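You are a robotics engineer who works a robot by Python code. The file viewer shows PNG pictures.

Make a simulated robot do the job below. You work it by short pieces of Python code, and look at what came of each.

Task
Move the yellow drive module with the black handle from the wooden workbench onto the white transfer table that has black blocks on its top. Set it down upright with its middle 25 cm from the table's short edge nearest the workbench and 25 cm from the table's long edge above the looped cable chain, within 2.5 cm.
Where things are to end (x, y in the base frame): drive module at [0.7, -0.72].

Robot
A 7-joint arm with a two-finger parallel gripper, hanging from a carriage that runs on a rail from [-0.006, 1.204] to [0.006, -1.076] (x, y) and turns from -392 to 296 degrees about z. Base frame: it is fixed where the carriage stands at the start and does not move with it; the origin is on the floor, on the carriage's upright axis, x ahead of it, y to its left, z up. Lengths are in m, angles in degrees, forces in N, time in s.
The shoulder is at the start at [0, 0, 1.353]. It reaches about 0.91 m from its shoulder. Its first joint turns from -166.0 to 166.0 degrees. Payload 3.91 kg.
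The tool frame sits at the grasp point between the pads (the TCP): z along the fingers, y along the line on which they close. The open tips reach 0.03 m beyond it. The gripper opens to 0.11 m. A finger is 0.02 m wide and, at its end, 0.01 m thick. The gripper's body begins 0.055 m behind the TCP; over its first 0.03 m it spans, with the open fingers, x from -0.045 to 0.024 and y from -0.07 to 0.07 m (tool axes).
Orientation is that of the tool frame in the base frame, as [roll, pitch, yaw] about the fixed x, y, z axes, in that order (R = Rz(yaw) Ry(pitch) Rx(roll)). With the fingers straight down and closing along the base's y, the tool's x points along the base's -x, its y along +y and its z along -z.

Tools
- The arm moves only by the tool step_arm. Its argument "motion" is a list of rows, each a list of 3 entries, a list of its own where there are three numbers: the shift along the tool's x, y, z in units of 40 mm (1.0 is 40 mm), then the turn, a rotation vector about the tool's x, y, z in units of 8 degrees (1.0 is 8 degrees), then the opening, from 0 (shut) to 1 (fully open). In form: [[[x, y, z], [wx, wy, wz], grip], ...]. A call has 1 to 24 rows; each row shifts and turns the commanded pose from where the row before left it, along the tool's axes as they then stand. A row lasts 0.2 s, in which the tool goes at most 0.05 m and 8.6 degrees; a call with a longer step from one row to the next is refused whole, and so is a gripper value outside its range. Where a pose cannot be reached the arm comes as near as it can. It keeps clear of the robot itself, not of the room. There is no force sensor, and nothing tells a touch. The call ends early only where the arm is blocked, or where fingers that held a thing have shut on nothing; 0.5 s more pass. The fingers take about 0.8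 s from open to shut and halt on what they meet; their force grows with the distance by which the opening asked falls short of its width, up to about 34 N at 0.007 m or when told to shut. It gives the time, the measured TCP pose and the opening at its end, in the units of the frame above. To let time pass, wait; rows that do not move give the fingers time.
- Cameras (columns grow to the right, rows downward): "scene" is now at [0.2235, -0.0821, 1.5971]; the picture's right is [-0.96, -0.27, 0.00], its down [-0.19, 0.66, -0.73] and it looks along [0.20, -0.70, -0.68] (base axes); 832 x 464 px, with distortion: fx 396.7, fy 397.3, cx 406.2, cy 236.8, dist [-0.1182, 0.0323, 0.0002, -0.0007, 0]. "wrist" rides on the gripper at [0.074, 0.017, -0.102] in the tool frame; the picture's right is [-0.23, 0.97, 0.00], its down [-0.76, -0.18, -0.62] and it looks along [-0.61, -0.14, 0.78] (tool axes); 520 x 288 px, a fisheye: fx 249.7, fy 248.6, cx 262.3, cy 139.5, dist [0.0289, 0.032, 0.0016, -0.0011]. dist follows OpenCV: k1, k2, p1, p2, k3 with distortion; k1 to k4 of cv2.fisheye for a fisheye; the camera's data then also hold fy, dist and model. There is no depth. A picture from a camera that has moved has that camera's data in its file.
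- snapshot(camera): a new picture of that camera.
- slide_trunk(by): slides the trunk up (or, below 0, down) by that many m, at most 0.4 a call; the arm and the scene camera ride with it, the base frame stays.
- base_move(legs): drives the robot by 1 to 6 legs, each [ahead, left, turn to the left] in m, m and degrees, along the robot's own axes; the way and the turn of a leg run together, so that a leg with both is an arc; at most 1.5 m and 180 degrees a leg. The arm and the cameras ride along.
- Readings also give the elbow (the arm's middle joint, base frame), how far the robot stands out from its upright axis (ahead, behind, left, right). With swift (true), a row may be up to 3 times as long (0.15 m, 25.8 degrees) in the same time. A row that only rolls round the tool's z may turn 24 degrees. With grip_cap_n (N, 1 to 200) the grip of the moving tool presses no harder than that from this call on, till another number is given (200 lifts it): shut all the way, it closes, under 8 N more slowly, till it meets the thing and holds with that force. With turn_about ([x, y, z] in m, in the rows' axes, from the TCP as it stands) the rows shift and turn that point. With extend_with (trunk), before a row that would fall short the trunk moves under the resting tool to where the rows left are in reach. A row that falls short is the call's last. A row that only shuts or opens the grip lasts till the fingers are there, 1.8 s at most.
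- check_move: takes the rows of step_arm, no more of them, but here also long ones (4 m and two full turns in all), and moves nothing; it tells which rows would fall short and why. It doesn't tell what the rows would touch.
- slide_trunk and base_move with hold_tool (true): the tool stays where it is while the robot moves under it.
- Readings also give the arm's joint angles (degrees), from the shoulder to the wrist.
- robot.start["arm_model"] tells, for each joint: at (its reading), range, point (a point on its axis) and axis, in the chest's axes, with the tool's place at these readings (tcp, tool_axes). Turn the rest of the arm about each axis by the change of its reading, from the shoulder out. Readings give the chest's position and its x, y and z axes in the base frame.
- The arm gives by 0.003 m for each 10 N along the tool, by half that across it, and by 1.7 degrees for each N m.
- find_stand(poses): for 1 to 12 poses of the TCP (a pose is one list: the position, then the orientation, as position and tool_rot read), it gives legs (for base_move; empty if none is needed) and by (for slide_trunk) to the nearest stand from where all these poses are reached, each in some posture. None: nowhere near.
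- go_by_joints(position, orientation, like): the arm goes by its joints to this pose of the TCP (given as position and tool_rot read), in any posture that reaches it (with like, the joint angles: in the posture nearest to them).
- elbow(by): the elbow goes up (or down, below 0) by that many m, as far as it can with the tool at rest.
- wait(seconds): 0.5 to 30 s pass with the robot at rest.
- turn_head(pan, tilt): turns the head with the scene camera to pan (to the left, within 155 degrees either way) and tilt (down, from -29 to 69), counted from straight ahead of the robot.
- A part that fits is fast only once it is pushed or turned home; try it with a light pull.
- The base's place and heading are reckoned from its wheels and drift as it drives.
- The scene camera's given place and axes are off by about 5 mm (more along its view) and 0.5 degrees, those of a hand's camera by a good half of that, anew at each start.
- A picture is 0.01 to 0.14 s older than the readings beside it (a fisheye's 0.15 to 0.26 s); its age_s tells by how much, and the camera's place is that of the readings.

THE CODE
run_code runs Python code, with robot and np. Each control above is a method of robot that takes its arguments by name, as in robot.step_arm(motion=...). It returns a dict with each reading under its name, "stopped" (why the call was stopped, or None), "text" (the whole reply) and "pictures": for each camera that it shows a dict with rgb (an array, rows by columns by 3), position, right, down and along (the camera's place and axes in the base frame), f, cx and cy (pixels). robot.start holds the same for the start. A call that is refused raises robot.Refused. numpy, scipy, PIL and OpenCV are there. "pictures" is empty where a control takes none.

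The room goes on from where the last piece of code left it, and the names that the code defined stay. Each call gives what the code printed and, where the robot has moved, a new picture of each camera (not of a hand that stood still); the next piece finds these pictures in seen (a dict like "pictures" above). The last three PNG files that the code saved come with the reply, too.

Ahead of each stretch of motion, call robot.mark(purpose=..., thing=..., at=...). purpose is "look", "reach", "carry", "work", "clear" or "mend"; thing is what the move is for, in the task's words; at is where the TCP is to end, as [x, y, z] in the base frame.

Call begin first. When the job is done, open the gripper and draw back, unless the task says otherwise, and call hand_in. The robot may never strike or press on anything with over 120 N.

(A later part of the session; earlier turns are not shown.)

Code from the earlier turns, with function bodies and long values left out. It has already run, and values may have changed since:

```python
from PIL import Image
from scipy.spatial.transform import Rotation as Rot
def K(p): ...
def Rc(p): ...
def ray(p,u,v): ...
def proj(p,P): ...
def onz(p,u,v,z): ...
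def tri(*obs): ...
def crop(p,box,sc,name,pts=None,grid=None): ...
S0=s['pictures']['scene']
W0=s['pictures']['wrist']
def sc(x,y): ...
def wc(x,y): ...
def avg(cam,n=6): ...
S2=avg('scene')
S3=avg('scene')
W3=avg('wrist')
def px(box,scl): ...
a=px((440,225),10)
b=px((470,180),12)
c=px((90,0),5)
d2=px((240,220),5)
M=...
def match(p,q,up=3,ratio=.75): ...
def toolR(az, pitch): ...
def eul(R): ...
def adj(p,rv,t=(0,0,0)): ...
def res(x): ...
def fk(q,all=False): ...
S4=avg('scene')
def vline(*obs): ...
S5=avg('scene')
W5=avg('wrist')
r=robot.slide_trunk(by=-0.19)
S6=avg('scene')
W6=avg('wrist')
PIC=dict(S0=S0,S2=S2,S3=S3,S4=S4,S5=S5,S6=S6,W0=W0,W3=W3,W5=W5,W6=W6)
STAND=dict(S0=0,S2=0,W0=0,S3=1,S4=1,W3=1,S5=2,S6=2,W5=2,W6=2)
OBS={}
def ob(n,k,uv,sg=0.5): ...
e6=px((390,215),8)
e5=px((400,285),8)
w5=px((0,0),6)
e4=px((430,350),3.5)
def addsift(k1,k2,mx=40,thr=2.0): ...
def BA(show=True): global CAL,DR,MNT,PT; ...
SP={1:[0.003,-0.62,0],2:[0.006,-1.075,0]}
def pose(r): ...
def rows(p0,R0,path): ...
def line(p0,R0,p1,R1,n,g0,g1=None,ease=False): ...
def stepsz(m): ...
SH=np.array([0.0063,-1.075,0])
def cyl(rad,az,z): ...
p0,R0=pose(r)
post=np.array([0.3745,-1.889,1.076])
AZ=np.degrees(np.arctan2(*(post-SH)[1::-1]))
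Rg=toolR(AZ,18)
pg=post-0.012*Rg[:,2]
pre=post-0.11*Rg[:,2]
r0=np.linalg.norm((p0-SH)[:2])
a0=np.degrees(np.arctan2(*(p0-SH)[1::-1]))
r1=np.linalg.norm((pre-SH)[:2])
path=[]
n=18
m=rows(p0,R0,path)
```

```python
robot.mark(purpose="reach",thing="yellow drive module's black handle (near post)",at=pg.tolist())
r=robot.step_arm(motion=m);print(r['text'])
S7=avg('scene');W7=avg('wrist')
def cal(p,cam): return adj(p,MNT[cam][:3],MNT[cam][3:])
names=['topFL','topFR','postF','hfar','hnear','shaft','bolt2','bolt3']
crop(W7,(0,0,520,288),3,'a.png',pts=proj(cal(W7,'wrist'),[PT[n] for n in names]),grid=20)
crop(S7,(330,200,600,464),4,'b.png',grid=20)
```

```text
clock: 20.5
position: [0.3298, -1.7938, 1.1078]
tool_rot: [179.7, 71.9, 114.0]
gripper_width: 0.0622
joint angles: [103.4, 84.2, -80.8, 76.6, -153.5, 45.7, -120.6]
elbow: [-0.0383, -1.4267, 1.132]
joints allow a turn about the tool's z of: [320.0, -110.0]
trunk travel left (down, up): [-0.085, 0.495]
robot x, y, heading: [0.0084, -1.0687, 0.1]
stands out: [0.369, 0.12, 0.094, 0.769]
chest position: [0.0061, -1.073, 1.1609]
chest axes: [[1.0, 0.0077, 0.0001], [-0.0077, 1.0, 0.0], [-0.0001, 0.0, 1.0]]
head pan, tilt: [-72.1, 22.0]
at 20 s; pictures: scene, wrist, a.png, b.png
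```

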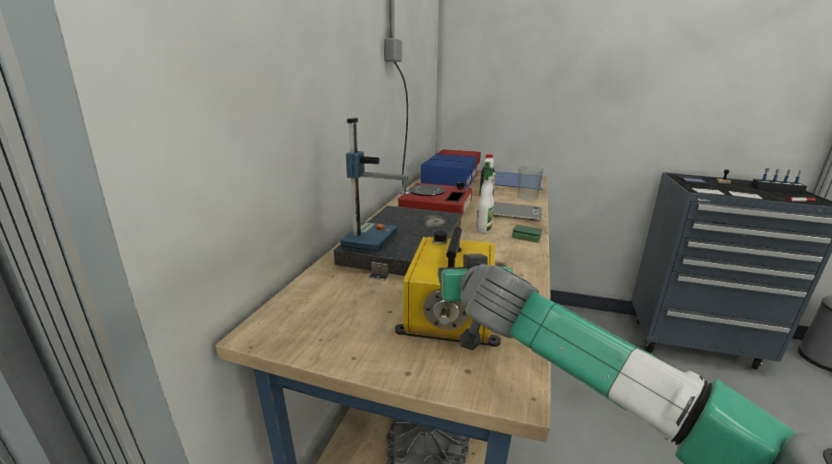

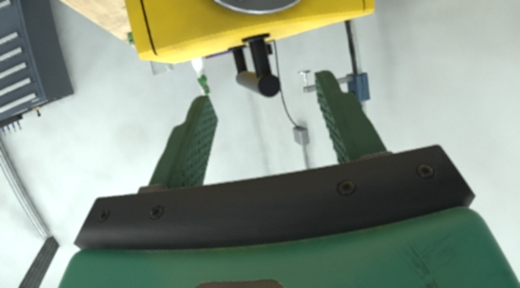

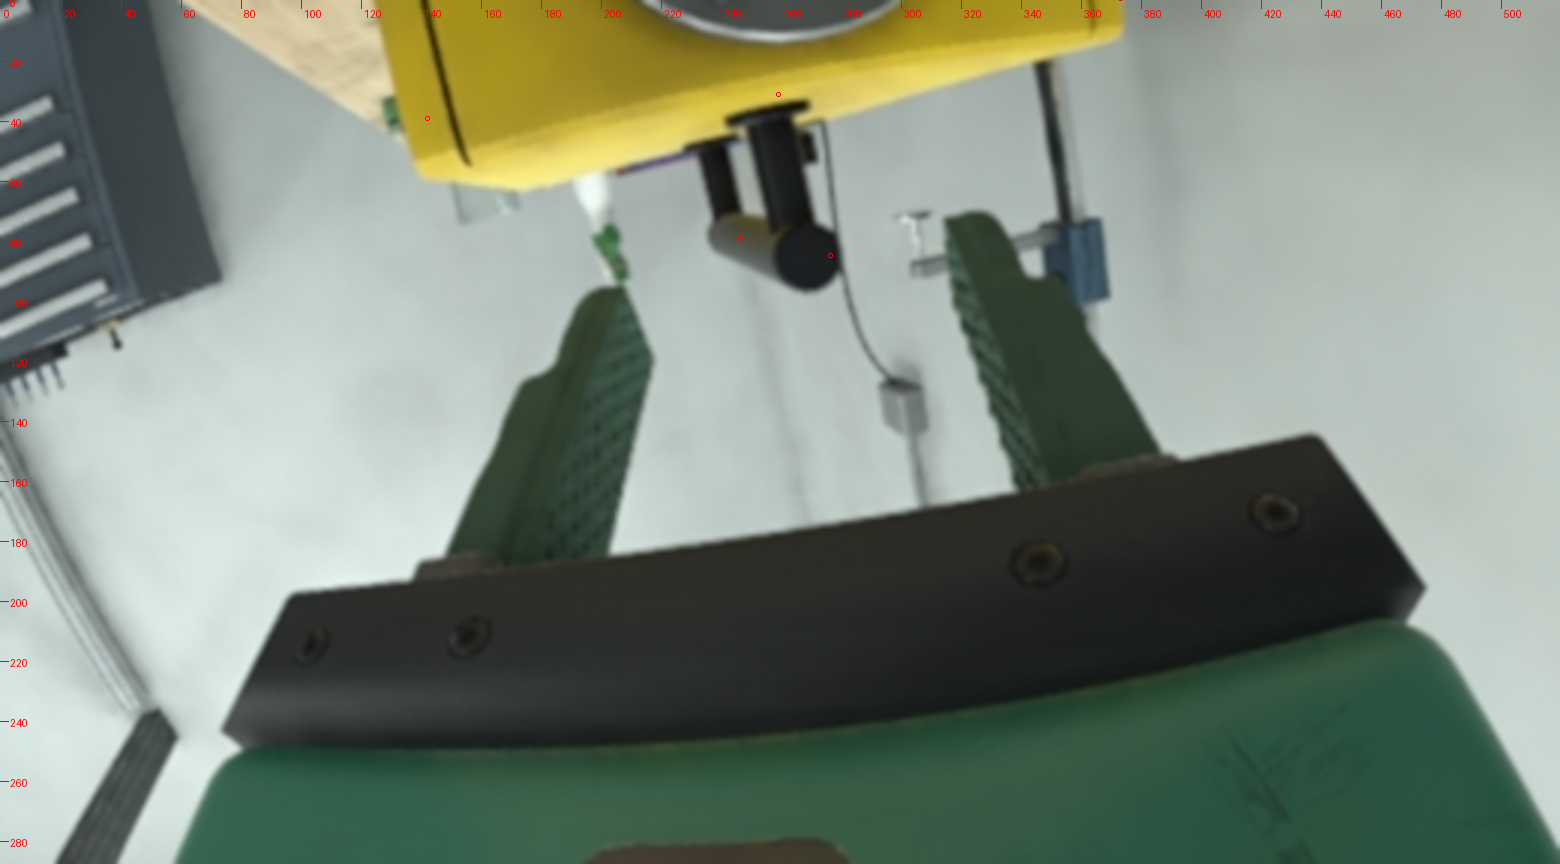

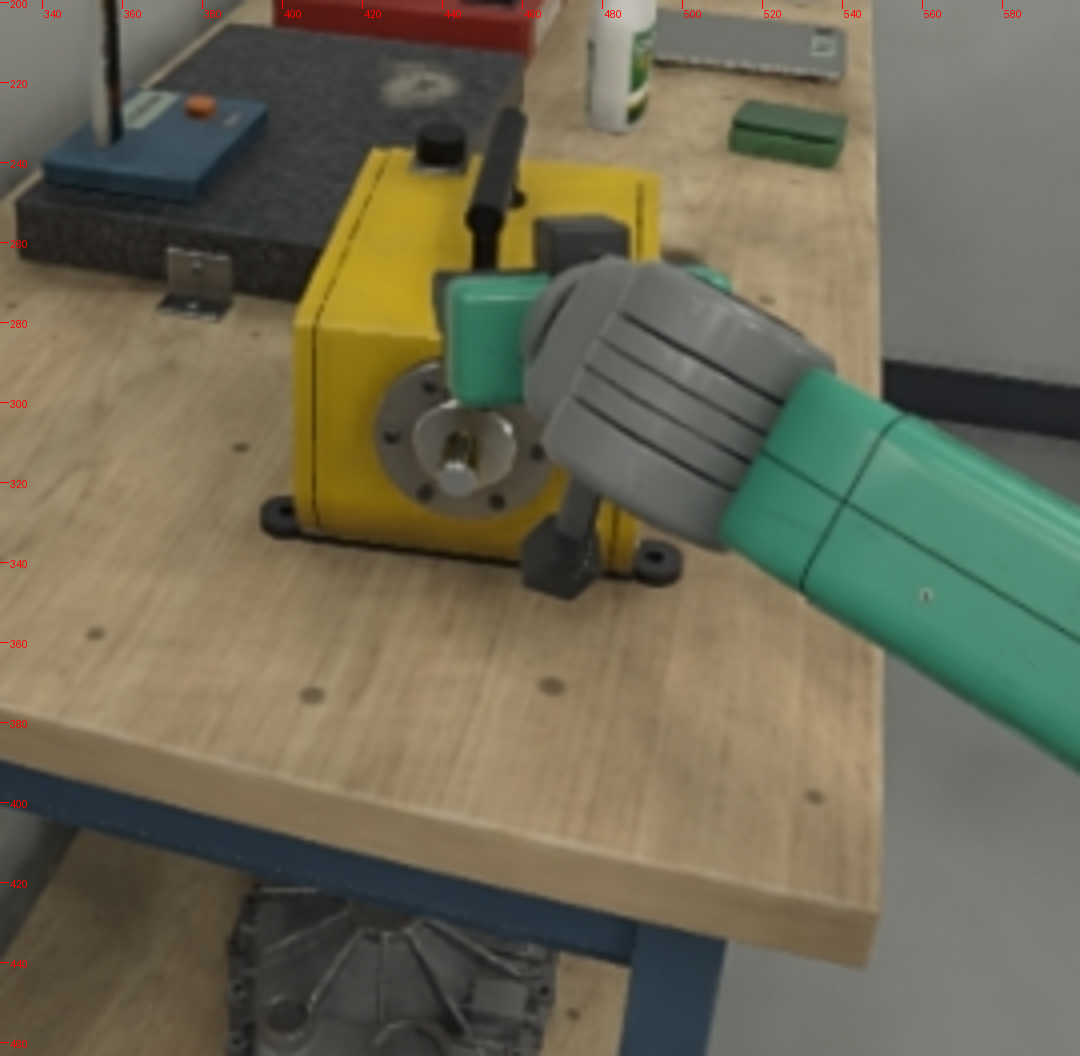

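```python
PIC['W7']=W7;PIC['S7']=S7;STAND['W7']=2;STAND['S7']=2
w7=px((0,0),3);e7=px((330,200),4)
for n,p in dict(topFL=(1124,35),topFR=(418,177),postF=(768,113),hnear=(807,257)).items(): ob(n,'W7',w7(*p),0.8)
ob('hfar','W7',w7(733,255),1.0)
for n,p in dict(footL=(285,511),footR=(656,555),shaft=(457,478),bolt1=(392,437),bolt6=(425,493),hnear=(485,217),topFL=(294,323)).items(): ob(n,'S7',e7(*p),0.6)
ob('box','W7',w7(903,407),1.0);ob('box','S7',(393,50),.7);ob('box','S3',(436,92.5),.7);ob('box','S5',(392.5,98),.7)
BA(False)
for n in ['topFL','topFR','topBL','topBR','postF','hfar','hnear','shaft','footL','footR','bolt1','box']: print(n,PT[n],{k:round(float(np.linalg.norm(proj(CAL[k],PT[n])[0]-v[0])),1) for k,v in OBS[n].items()})
zb=PT['footL'][2]-0.008
print('bench',onz(CAL['S7'],*e7(877,912),zb),onz(CAL['S7'],216,346,zb))
crop(W7,(200,15,310,105),10,'a.png',pts=proj(CAL['W7'],[PT[n] for n in names]),grid=10)
print(W7['position'],proj(CAL['S7'],W7['position']))
crop(S7,(430,290,510,360),10,'b.png',pts=proj(CAL['S7'],W7['position']),grid=10)
```

```text
scene [-0.3989  0.2007 -0.212 ] [ 0.005   0.0027 -0.0024] wrist [-0.2772  0.2633  0.0894] [ 0.0009  0.0021 -0.0003] drift [[-0.0009  0.0006  0.0013]
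 [-0.001   0.0033  0.0011]] rms 0.5934652602543047
topFL [ 0.4551 -1.8243  1.0545] {'S3': 0.2, 'S2': 0.6, 'S6': 0.2, 'W7': 0.5, 'S7': 0.1}
topFR [ 0.2761 -1.8442  1.0549] {'S3': 0.2, 'S2': 0.5, 'S6': 0.3, 'W7': 0.1}
topBL [ 0.4813 -2.0513  1.0588] {'S3': 0.1, 'S2': 0.3, 'S6': 0.4, 'S5': 0.2}
topBR [ 0.3006 -2.0745  1.0572] {'S3': 0.5, 'S2': 0.2, 'S6': 0.3, 'S5': 0.1}
postF [ 0.3718 -1.886   1.0583] {'S3': 0.1, 'S2': 0.4, 'S6': 0.1, 'W7': 0.3}
hfar [ 0.385  -2.0107  1.1119] {'S3': 0.2, 'S2': 0.2, 'S6': 0.1, 'S5': 0.1, 'W7': 0.5}
hnear [ 0.3708 -1.8768  1.1021] {'S6': 0.4, 'S3': 0.2, 'S2': 0.8, 'W7': 0.1, 'S7': 0.3}
shaft [ 0.3608 -1.7911  1.0033] {'S6': 0.6, 'S3': 0.3, 'S2': 0.5, 'W5': 0.6, 'S7': 0.1}
footL [ 0.474  -1.8658  0.9084] {'S3': 0.1, 'S2': 0.2, 'W5': 0.2, 'S7': 0.1}
footR [ 0.2678 -1.897   0.9037] {'S3': 0.1, 'S2': 0.2, 'S7': 0.3}
bolt1 [ 0.4018 -1.8212  1.0003] {'S6': 0.2, 'S3': 0.1, 'S2': 0.3, 'W5': 0.2, 'S7': 0.3}
box [ 0.8321 -2.804   1.5439] {'W7': 0.6, 'S7': 0.2, 'S3': 0.3, 'S5': 0.2}
bench [ 0.1469 -1.6791  0.9004] [ 0.8329 -1.674   0.9004]
[ 0.2954 -1.6769  1.0693] [[469.2915 330.1882]]
at 20 s; pictures: a.png, b.png
```

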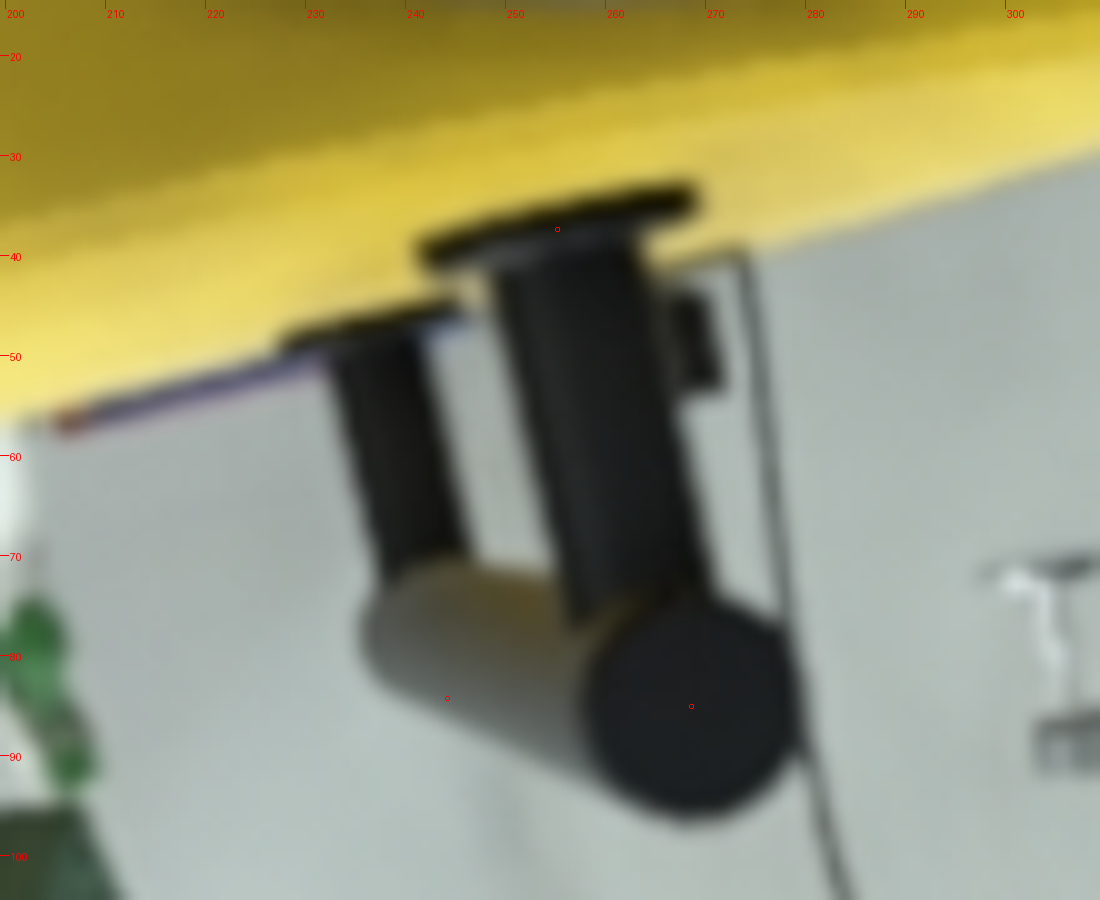

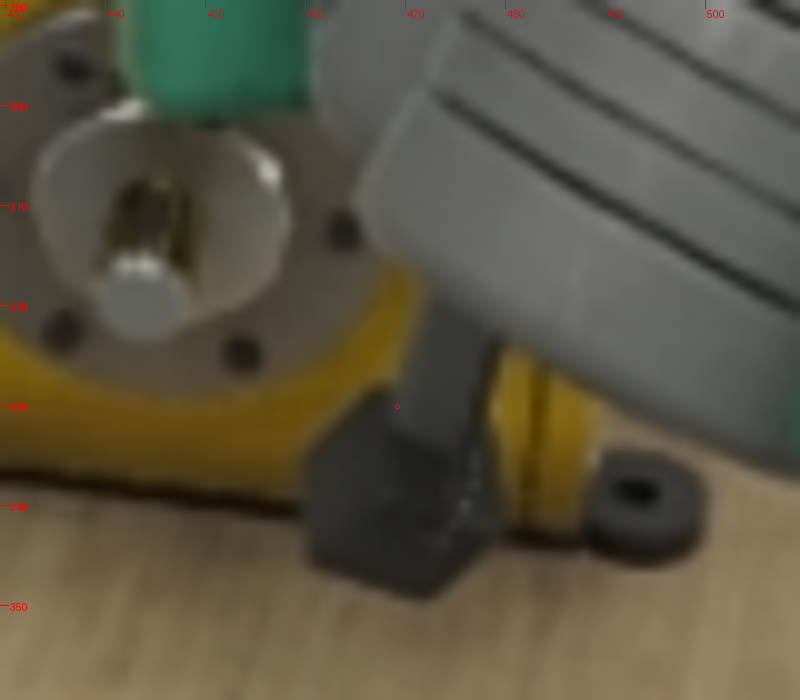

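```python
post=np.array([0.372,-1.8895,1.076]);pg=post-0.008*Rg[:,2]
p0,R0=pose(r)
m=rows(p0,R0,line(p0,R0,pg,Rg,6,0.55,0.42,ease=True));print(stepsz(m),robot.check_move(motion=m)['text'])
robot.mark(purpose="reach",thing="yellow drive module's black handle (near post)",at=pg.tolist())
r=robot.step_arm(motion=m);print(pg,r['text'])
S8=avg('scene');W8=avg('wrist');p0,R0=pose(r)
crop(W8,(130,0,390,200),5,'a.png',pts=proj(cal(W8,'wrist'),[p0,p0+R0@[0.01,0,0.008],p0+R0@[-0.01,0,0.008],p0+R0@[0.01,0,0.03],p0+R0@[-0.01,0,0.03],[0.372,-1.8895,1.0583]]),grid=20)
```

```text
(np.float64(0.020639376089826796), np.float64(0.029880160164569)) every row is in reach
[ 0.3689 -1.8826  1.0785] clock: 22.1
position: [0.3698, -1.8827, 1.0779]
tool_rot: [179.5, 72.0, 113.9]
gripper_width: 0.048
joint angles: [82.2, 86.4, -83.1, 32.5, -137.1, 24.4, -138.0]
elbow: [0.0951, -1.4182, 1.1422]
joints allow a turn about the tool's z of: [330.0, -70.0]
trunk travel left (down, up): [-0.085, 0.495]
robot x, y, heading: [0.0084, -1.0687, 0.1]
stands out: [0.402, 0.094, 0.094, 0.855]
chest position: [0.0061, -1.0729, 1.1609]
chest axes: [[1.0, 0.0076, 0.0001], [-0.0076, 1.0, 0.0], [-0.0001, 0.0, 1.0]]
head pan, tilt: [-72.1, 22.0]
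at 22 s; pictures: scene, wrist, a.png
```

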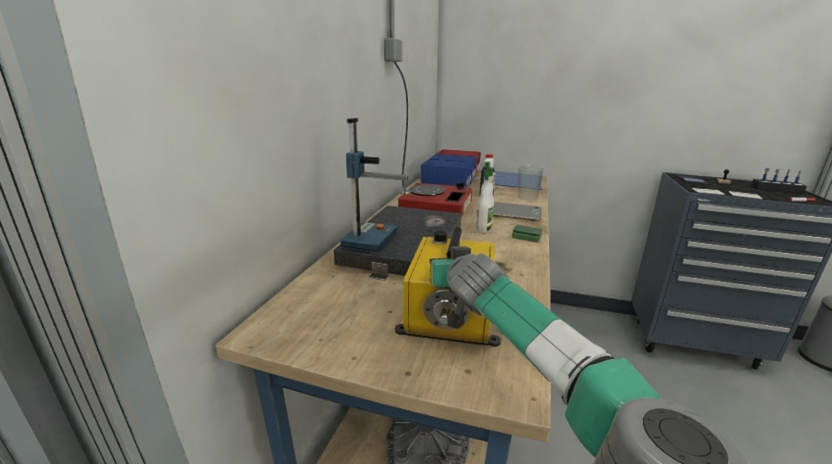

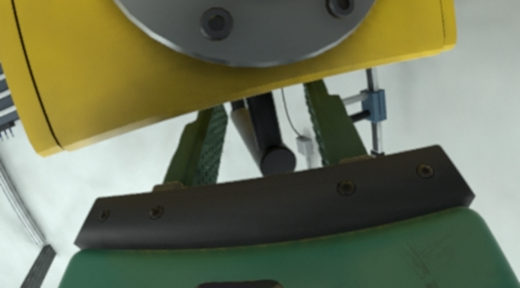

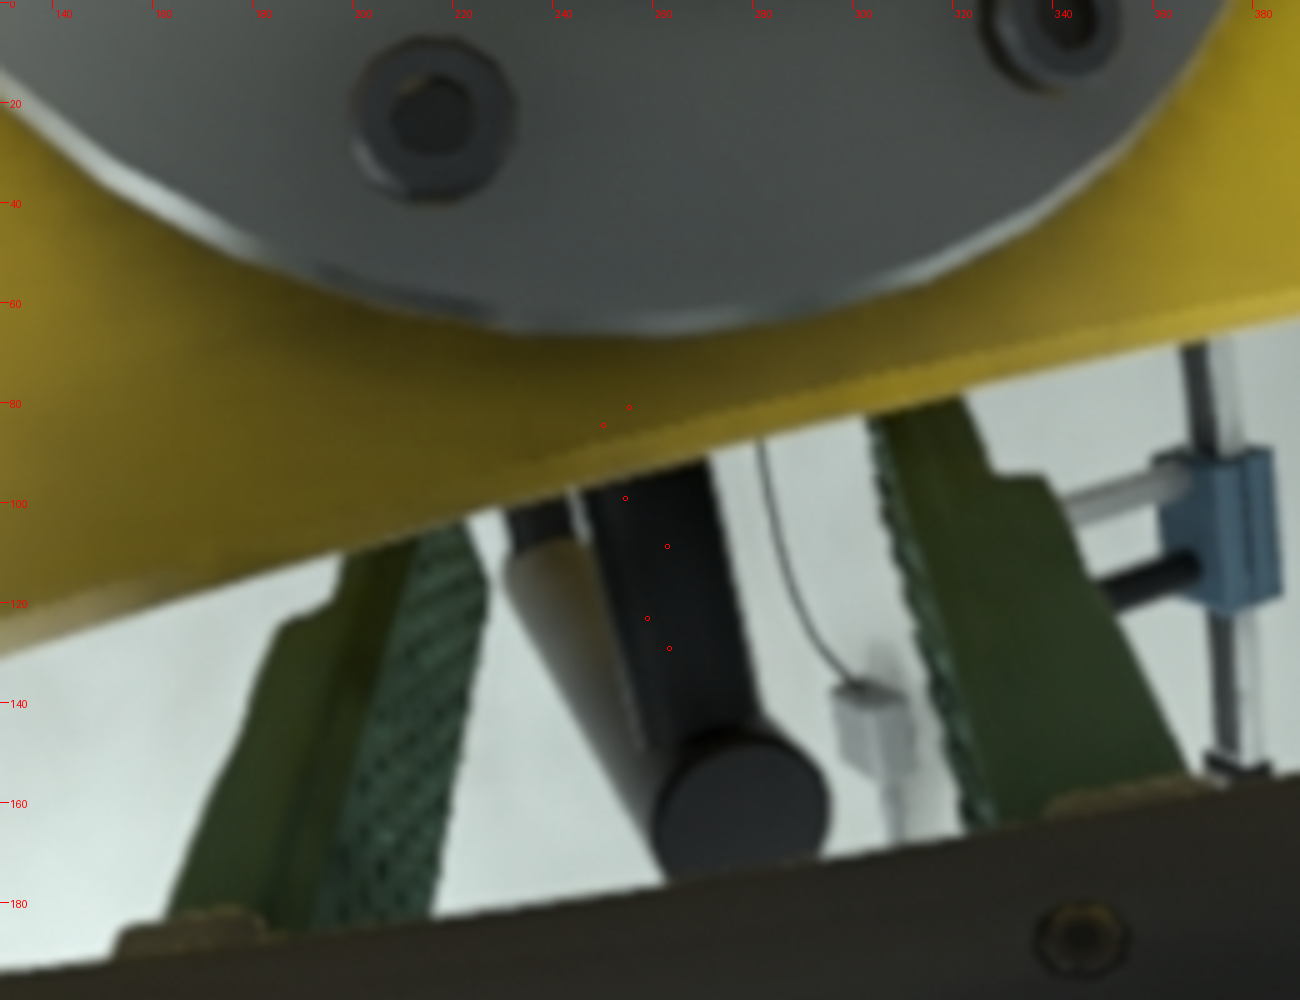

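```python
w8=px((130,0),5)
X,e=tri((cal(W8,'wrist'),*w8(741,816)),(cal(W7,'wrist'),*w7(807,257)));print(X,e,R0.T@(X-p0))
pc=R0.T@(X+[0.001,-0.009,-0.026]-p0);print('post in tool',pc)
if abs(pc[1])<0.004 and -0.005<pc[2]<0.018 and abs(pc[0])<0.005:
    r=robot.step_arm(motion=[[[0,0,0],[0,0,0],0]]);print(r['text'])
```

```text
[ 0.3734 -1.8838  1.103 ] [0.0018, 0.0018] [-0.0246  0.0029 -0.0054]
post in tool [-0.0026  0.0001  0.0108]
clock: 22.9
position: [0.3696, -1.8827, 1.0779]
tool_rot: [180.0, 72.0, 114.5]
gripper_width: 0.0148
joint angles: [82.3, 86.4, -83.1, 32.6, -137.2, 24.4, -138.1]
elbow: [0.0935, -1.4197, 1.1408]
joints allow a turn about the tool's z of: [330.0, -70.0]
trunk travel left (down, up): [-0.085, 0.495]
robot x, y, heading: [0.0084, -1.0687, 0.1]
stands out: [0.39, 0.094, 0.094, 0.848]
chest position: [0.0062, -1.0729, 1.1609]
chest axes: [[1.0, 0.0078, 0.0002], [-0.0078, 1.0, 0.0], [-0.0002, 0.0, 1.0]]
head pan, tilt: [-72.1, 22.0]
at 23 s; pictures: scene, wrist
```

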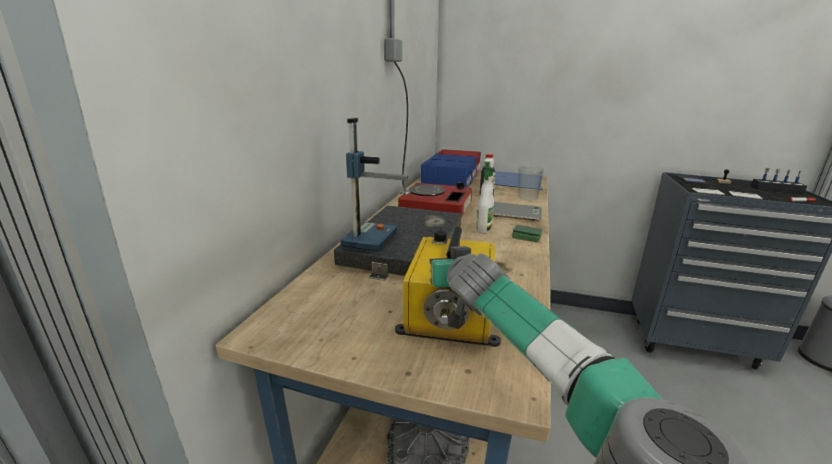

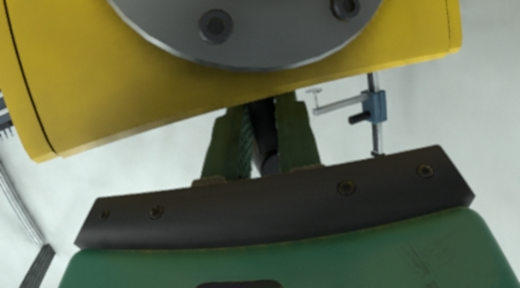

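```python
W9=seen['wrist'];S9=seen['scene']
p0,R0=pose(r);pG=p0.copy();u=-np.array([np.cos(np.radians(AZ)),np.sin(np.radians(AZ)),0])
Rd=toolR(AZ,19.5)
path=[(pG+[0,0,0.003],toolR(AZ,18.3),0),(pG+u*0.001+[0,0,0.006],toolR(AZ,18.9),0),(pG+u*0.005+[0,0,0.009],Rd,0)]+[(pG+u*k+[0,0,0.009],Rd,0) for k in (0.012,0.021,0.031,0.041,0.05)]
m=rows(p0,R0,path)
robot.mark(purpose="work",thing="yellow drive module (slide it within reach on the workbench)",at=(pG+u*0.15).tolist())
r=robot.step_arm(motion=m);print(path[-1][0],r['text'])
S10=avg('scene');crop(S10,(330,200,600,464),4,'b.png',grid=20)
```

```text
[ 0.349  -1.8371  1.0869] clock: 25.0
position: [0.3491, -1.8383, 1.0804]
tool_rot: [-179.8, 70.1, 113.8]
gripper_width: 0.0147
joint angles: [94.8, 84.5, -81.9, 58.7, -148.8, 37.9, -125.9]
elbow: [0.0168, -1.428, 1.1347]
joints allow a turn about the tool's z of: [320.0, -110.0]
trunk travel left (down, up): [-0.085, 0.495]
robot x, y, heading: [0.0084, -1.0686, 0.1]
stands out: [0.371, 0.094, 0.094, 0.804]
chest position: [0.0044, -1.0717, 1.1623]
chest axes: [[1.0, 0.0076, -0.0005], [-0.0076, 1.0, 0.0006], [0.0005, -0.0006, 1.0]]
head pan, tilt: [-72.1, 22.0]
at 25 s; pictures: scene, wrist, b.png
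```

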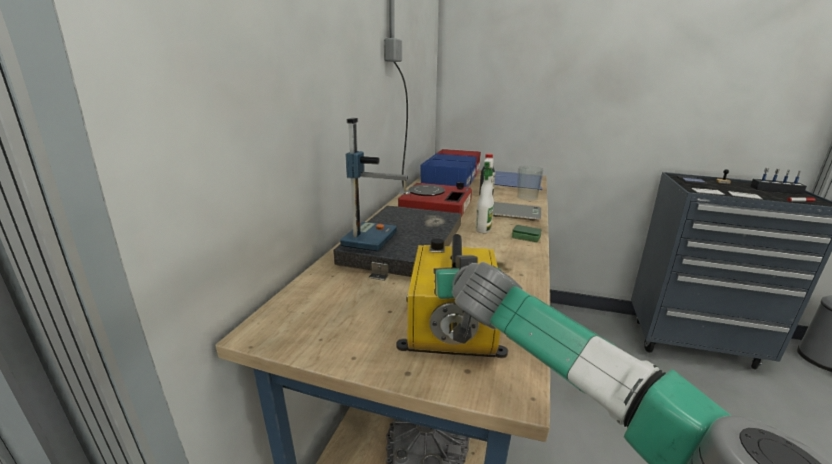

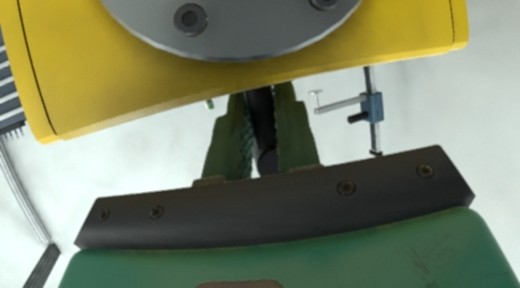

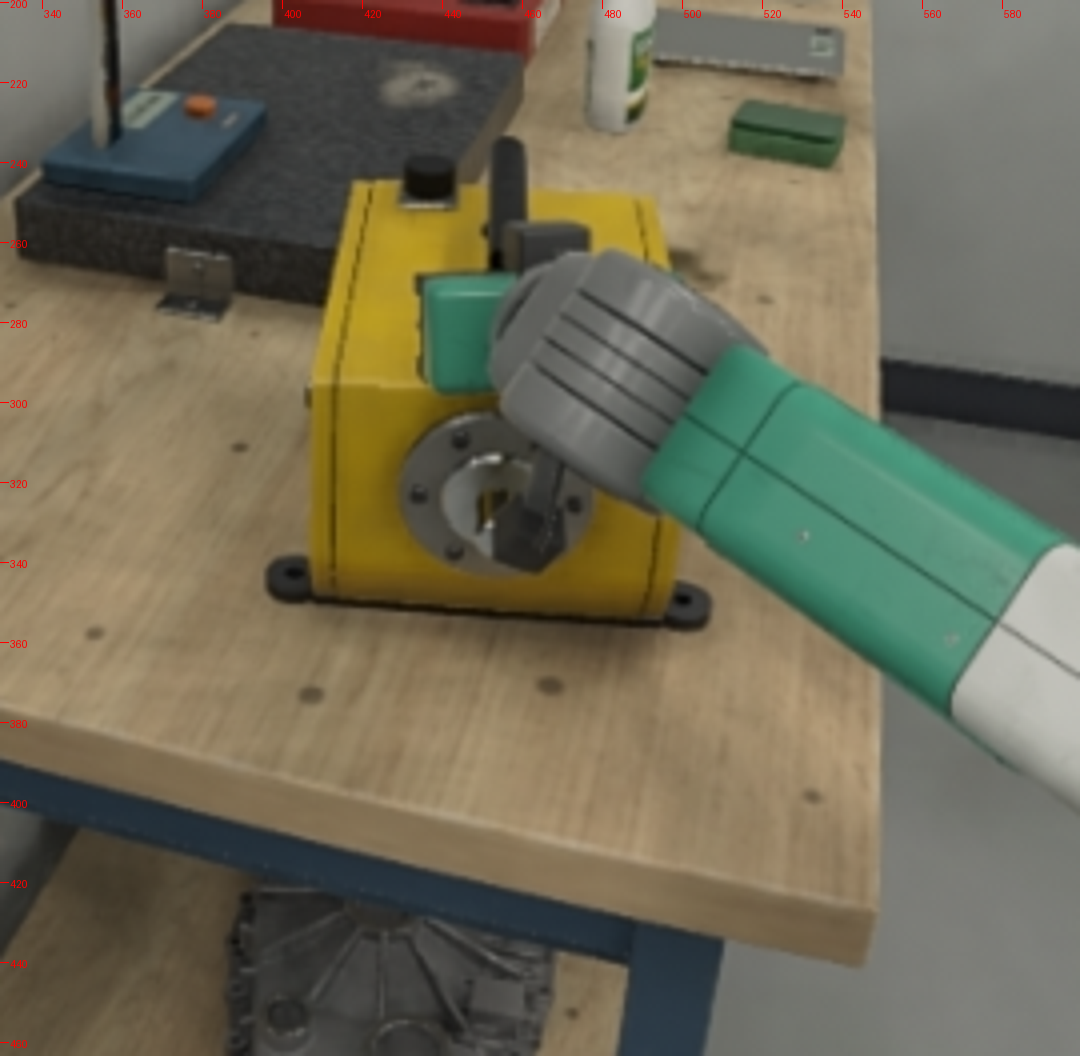

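```python
p0,R0=pose(r)
path=[(p0+u*k,R0,0) for k in (0.008,0.02,0.034,0.048,0.062,0.076,0.088,0.096)]+[(p0+u*0.1-[0,0,0.002],R0,0),(p0+u*0.1-[0,0,0.005],R0,0)]
m=rows(p0,R0,path)
r=robot.step_arm(motion=m);print(path[-1][0],r['text'])
S11=avg('scene');W11=avg('wrist');crop(S11,(370,240,570,450),5,'b.png',grid=20)
```

```text
[ 0.3079 -1.7472  1.0754] clock: 27.1
position: [0.3074, -1.7488, 1.0827]
tool_rot: [180.0, 70.5, 114.2]
gripper_width: 0.0147
joint angles: [110.2, 81.2, -82.7, 90.1, -157.0, 51.8, -116.7]
elbow: [-0.0769, -1.4155, 1.114]
joints allow a turn about the tool's z of: [310.0, -110.0]
trunk travel left (down, up): [-0.085, 0.495]
robot x, y, heading: [0.0084, -1.0686, 0.1]
stands out: [0.331, 0.158, 0.094, 0.715]
chest position: [0.0064, -1.0732, 1.1624]
chest axes: [[1.0, 0.0076, 0.0003], [-0.0076, 1.0, -0.0006], [-0.0003, 0.0006, 1.0]]
head pan, tilt: [-72.1, 22.0]
at 27 s; pictures: scene, wrist, b.png
```

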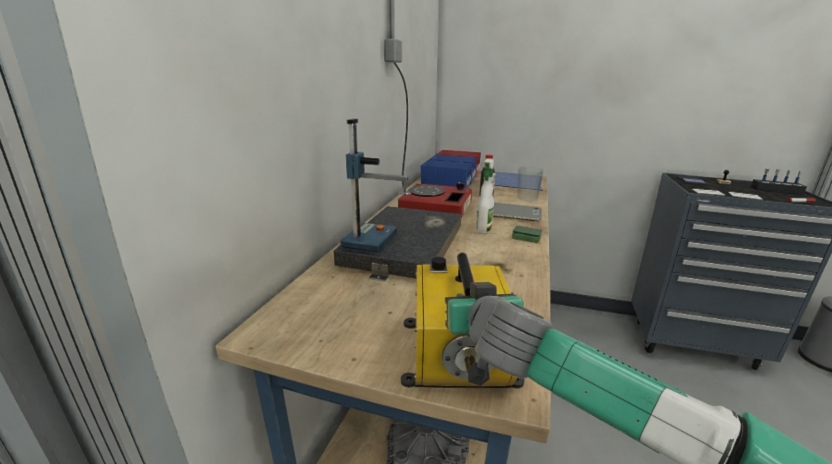

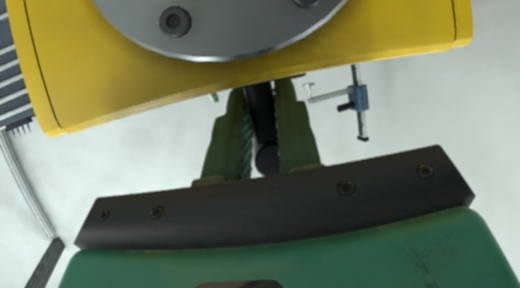

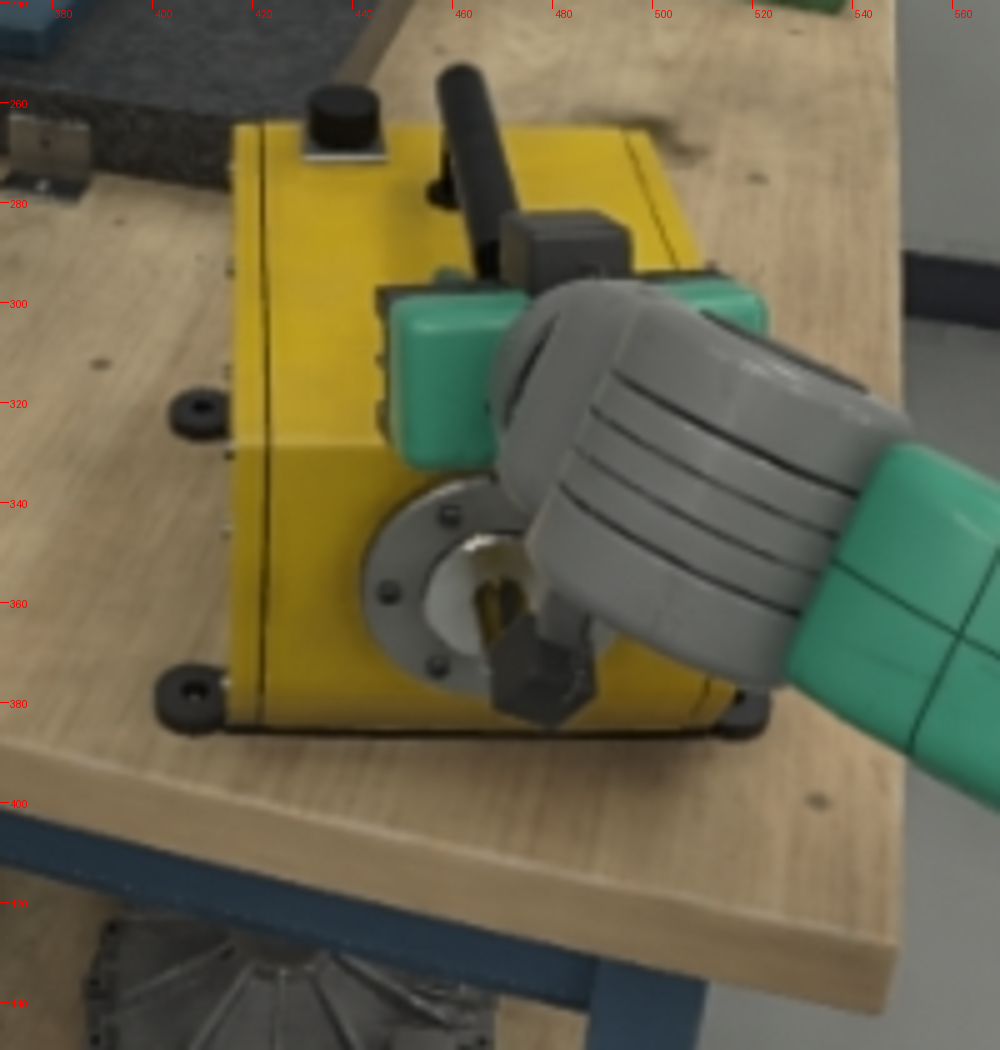

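```python
e11=px((370,240),5);C=cal(S11,'scene');p0,R0=pose(r)
C7=cal(S7,'scene');C6=cal(S6,'scene')
print('before: BL,BR,FL,FR',onz(C6,*e6(258,181),1.056),onz(C6,*e6(841,231),1.056),onz(C6,*e6(106,532),1.056),onz(C6,*e6(832,604),1.056),'hfar',onz(C6,*e6(542,100),1.112),'hnear',onz(C6,*e6(489,326),1.1025),'postF',onz(C6,*e6(486,460),1.058),'postB',onz(C6,*e6(533,282),1.058))
BL,BR,FL=onz(C,*e11(233,123),1.056),onz(C,*e11(647,129),1.056),onz(C,*e11(232,444),1.056)
hf=onz(C,*e11(459,63),1.112);pB=onz(C,*e11(456,193),1.058)
fL,fBL=onz(C,*e11(195,690),0.91),onz(C,*e11(202,407),0.91)
print(BL,BR,FL,'hfar',hf,'postB',pB,'feet',fL,fBL,onz(C,*e11(735,697),0.91))
azf=lambda v:np.degrees(np.arctan2(v[1],v[0]))
print(azf(BL-FL),azf(BL-BR)-90,azf(fBL-fL),np.linalg.norm(BL-FL),np.linalg.norm(BL-BR))
pF=p0+R0[:,2]*0.0115;print('postF',pF,azf(pB-pF),np.linalg.norm((pB-pF)[:2]),'centre',(BR+FL)/2,(pF+pB)/2)
crop(W11,(200,60,340,190),7,'a.png',grid=10);crop(W9,(200,60,340,190),7,'b.png',grid=10)
```

```text
before: BL,BR,FL,FR [ 0.4827 -2.0571  1.056 ] [ 0.3012 -2.0767  1.056 ] [ 0.4545 -1.8237  1.056 ] [ 0.2765 -1.8449  1.056 ] hfar [ 0.385 -2.012  1.112] hnear [ 0.3704 -1.8755  1.1025] postF [ 0.3719 -1.8886  1.058 ] postB [ 0.3831 -2.004   1.058 ]
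[ 0.4521 -1.9069  1.056 ] [ 0.2786 -1.9587  1.056 ] [ 0.3832 -1.6798  1.056 ] hfar [ 0.35   -1.8783  1.112 ] postB [ 0.3464 -1.8706  1.058 ] feet [ 0.4078 -1.72    0.91  ] [ 0.463  -1.9008  0.91  ] [ 0.2103 -1.7785  0.91  ]
-73.12540367880123 -73.35776640148902 -73.02221787926953 0.2373141701022238 0.18105604151242166
postF [ 0.3118 -1.7587  1.0789] -72.81924517337089 0.11711500742906955 centre [ 0.3309 -1.8192  1.056 ] [ 0.3291 -1.8146  1.0684]
at 27 s; pictures: a.png, b.png
```

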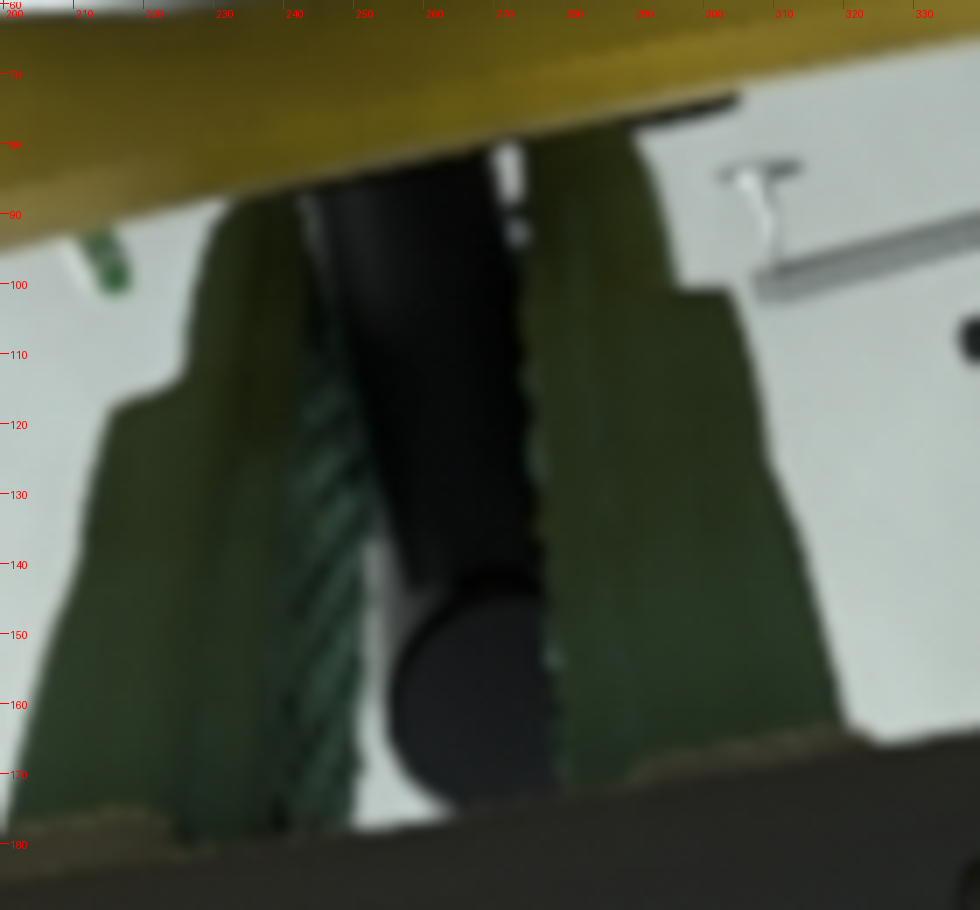

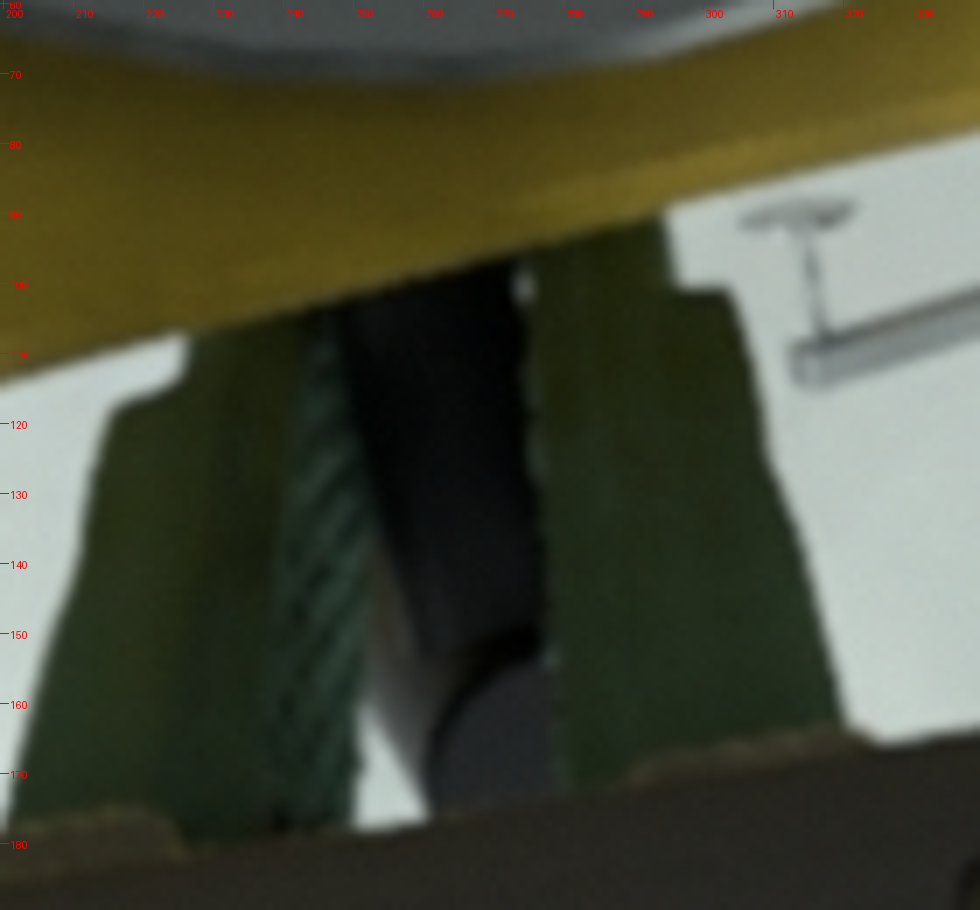

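```python
AZ2=-73.1;PIT=47;hm=np.array([0.3297,-1.8175,1.1025]);Rh=toolR(AZ2,PIT);ph=hm-0.002*Rh[:,2]
path=[(p0,R0,0.45)];n=7
for i in range(1,n+1):
    t=i/n;tl=1-(1-t)**1.5;ts=3*t*t-2*t**3
    p=p0+(ph-p0)*ts;p[2]=p0[2]+(ph[2]-p0[2])*(1-(1-t)**2)+0.004*np.sin(np.pi*t)
    path.append((p,toolR(AZ+(AZ2-AZ)*tl,19.5+(PIT-19.5)*tl),0.45))
m=rows(p0,R0,path);m[0]=[[0,0,0],[0,0,0],0.45];chk=robot.check_move(motion=m)['text'];print(stepsz(m),chk)
if 'every row is in reach' in chk:
    robot.mark(purpose="reach",thing="yellow drive module's black handle (middle)",at=ph.tolist())
    r=robot.step_arm(motion=m);print(ph,r['text'])
    S12=avg('scene');W12=avg('wrist');p0,R0=pose(r);ax=np.array([np.cos(np.radians(AZ2)),np.sin(np.radians(AZ2)),0])
    crop(W12,(130,0,390,200),5,'a.png',pts=proj(cal(W12,'wrist'),[p0,hm-0.069*ax,hm+0.069*ax+[0,0,0.01]]),grid=20);crop(S12,(370,240,570,450),5,'b.png',grid=20)
```

```text
(np.float64(0.01538487715318502), np.float64(5.846275037224528)) every row is in reach
[ 0.3293 -1.8162  1.104 ] clock: 29.7
position: [0.3299, -1.8137, 1.1041]
tool_rot: [-179.7, 43.0, 107.1]
gripper_width: 0.0494
joint angles: [87.1, 93.8, -78.7, 44.6, -118.5, 64.0, -145.8]
elbow: [0.0678, -1.4228, 1.1911]
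joints allow a turn about the tool's z of: [330.0, -30.0]
trunk travel left (down, up): [-0.085, 0.495]
robot x, y, heading: [0.0085, -1.0687, 0.1]
stands out: [0.366, 0.094, 0.094, 0.779]
chest position: [0.0056, -1.0717, 1.1624]
chest axes: [[1.0, 0.0076, -0.0001], [-0.0076, 1.0, 0.0], [0.0001, 0.0, 1.0]]
head pan, tilt: [-72.1, 22.0]
at 30 s; pictures: scene, wrist, a.png, b.png
```

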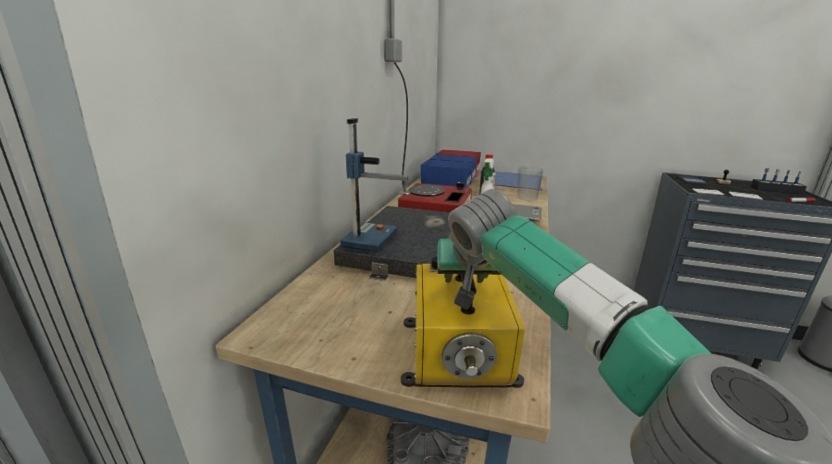

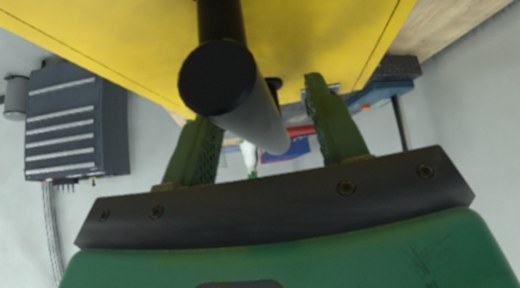

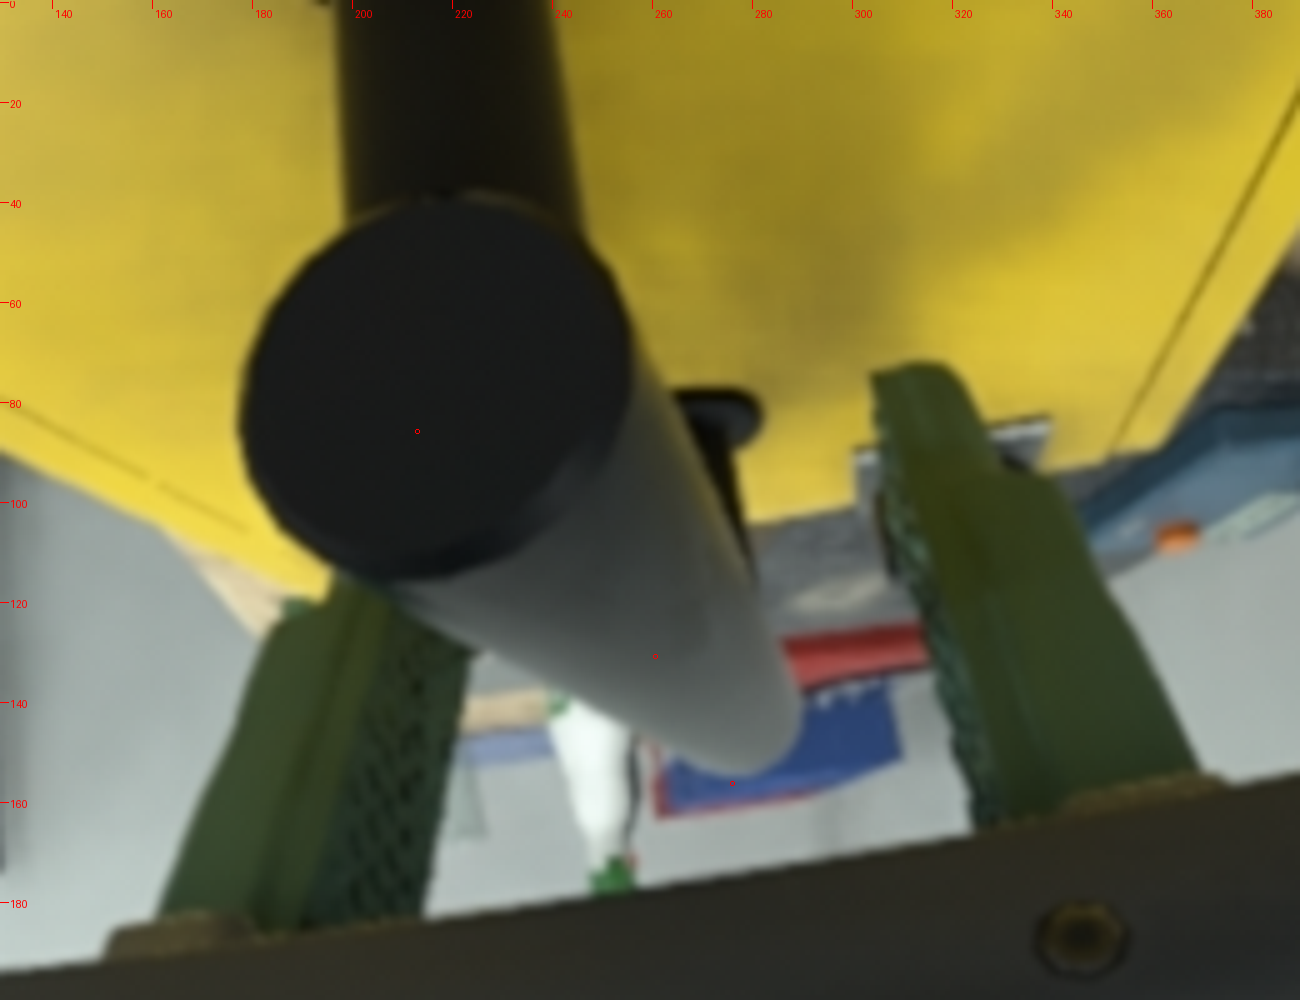

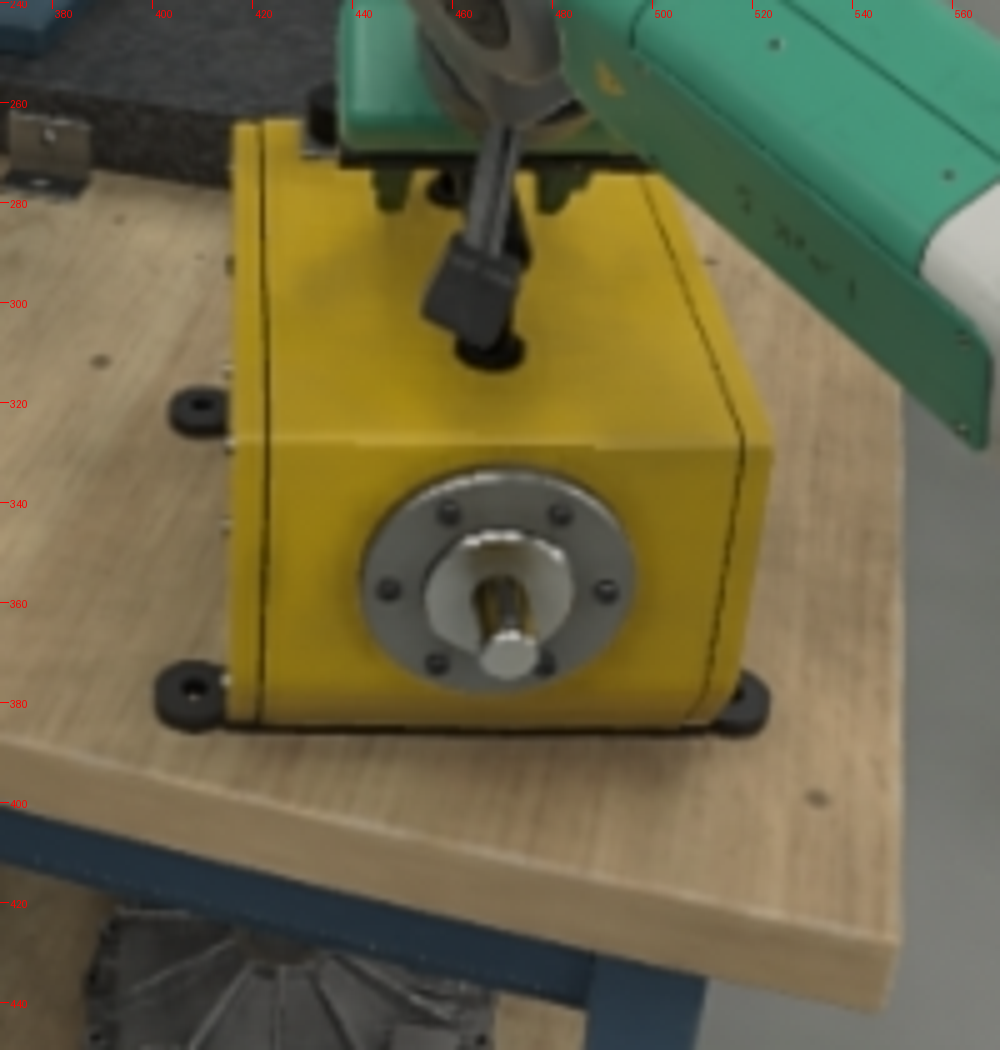

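```python
r=robot.step_arm(motion=[[[0,0,0],[0,0,0],0]]);print(r['text'])
W13=r['pictures'].get('wrist');pGr,RGr=pose(r)
robot.mark(purpose="carry",thing="yellow drive module",at=[0.70,-0.72,1.29])
if 0.012<r['gripper_width']<0.026:
    r=robot.slide_trunk(by=0.035);print(r['text'])
    S14=avg('scene');W14=avg('wrist');crop(S14,(370,220,570,430),5,'b.png',grid=20)
    if W13 is not None: Image.fromarray(np.vstack([W13['rgb'],W14['rgb']])).resize((1040,1152)).save('a.png')
```

```text
clock: 30.4
position: [0.3295, -1.8133, 1.1029]
tool_rot: [-179.6, 43.0, 107.2]
gripper_width: 0.021
joint angles: [87.2, 93.8, -78.7, 44.8, -118.5, 63.9, -145.8]
elbow: [0.0636, -1.4235, 1.1921]
joints allow a turn about the tool's z of: [330.0, -30.0]
trunk travel left (down, up): [-0.085, 0.495]
robot x, y, heading: [0.0084, -1.0687, 0.1]
stands out: [0.366, 0.094, 0.094, 0.775]
chest position: [0.0056, -1.0717, 1.1624]
chest axes: [[1.0, 0.0076, -0.0001], [-0.0076, 1.0, 0.0], [0.0001, 0.0, 1.0]]
head pan, tilt: [-72.1, 22.0]
clock: 31.6
position: [0.3292, -1.8126, 1.1301]
tool_rot: [-179.2, 42.1, 107.1]
gripper_width: 0.0206
joint angles: [86.4, 92.7, -77.5, 43.6, -119.9, 64.5, -146.6]
elbow: [0.0673, -1.4242, 1.2254]
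trunk travel left (down, up): [-0.12, 0.46]
robot x, y, heading: [0.0084, -1.0687, 0.1]
stands out: [0.366, 0.094, 0.094, 0.773]
chest position: [0.0048, -1.0714, 1.2008]
chest axes: [[1.0, 0.0078, -0.0008], [-0.0078, 1.0, 0.0022], [0.0008, -0.0022, 1.0]]
head pan, tilt: [-72.1, 22.0]
at 32 s; pictures: scene, wrist, b.png
```

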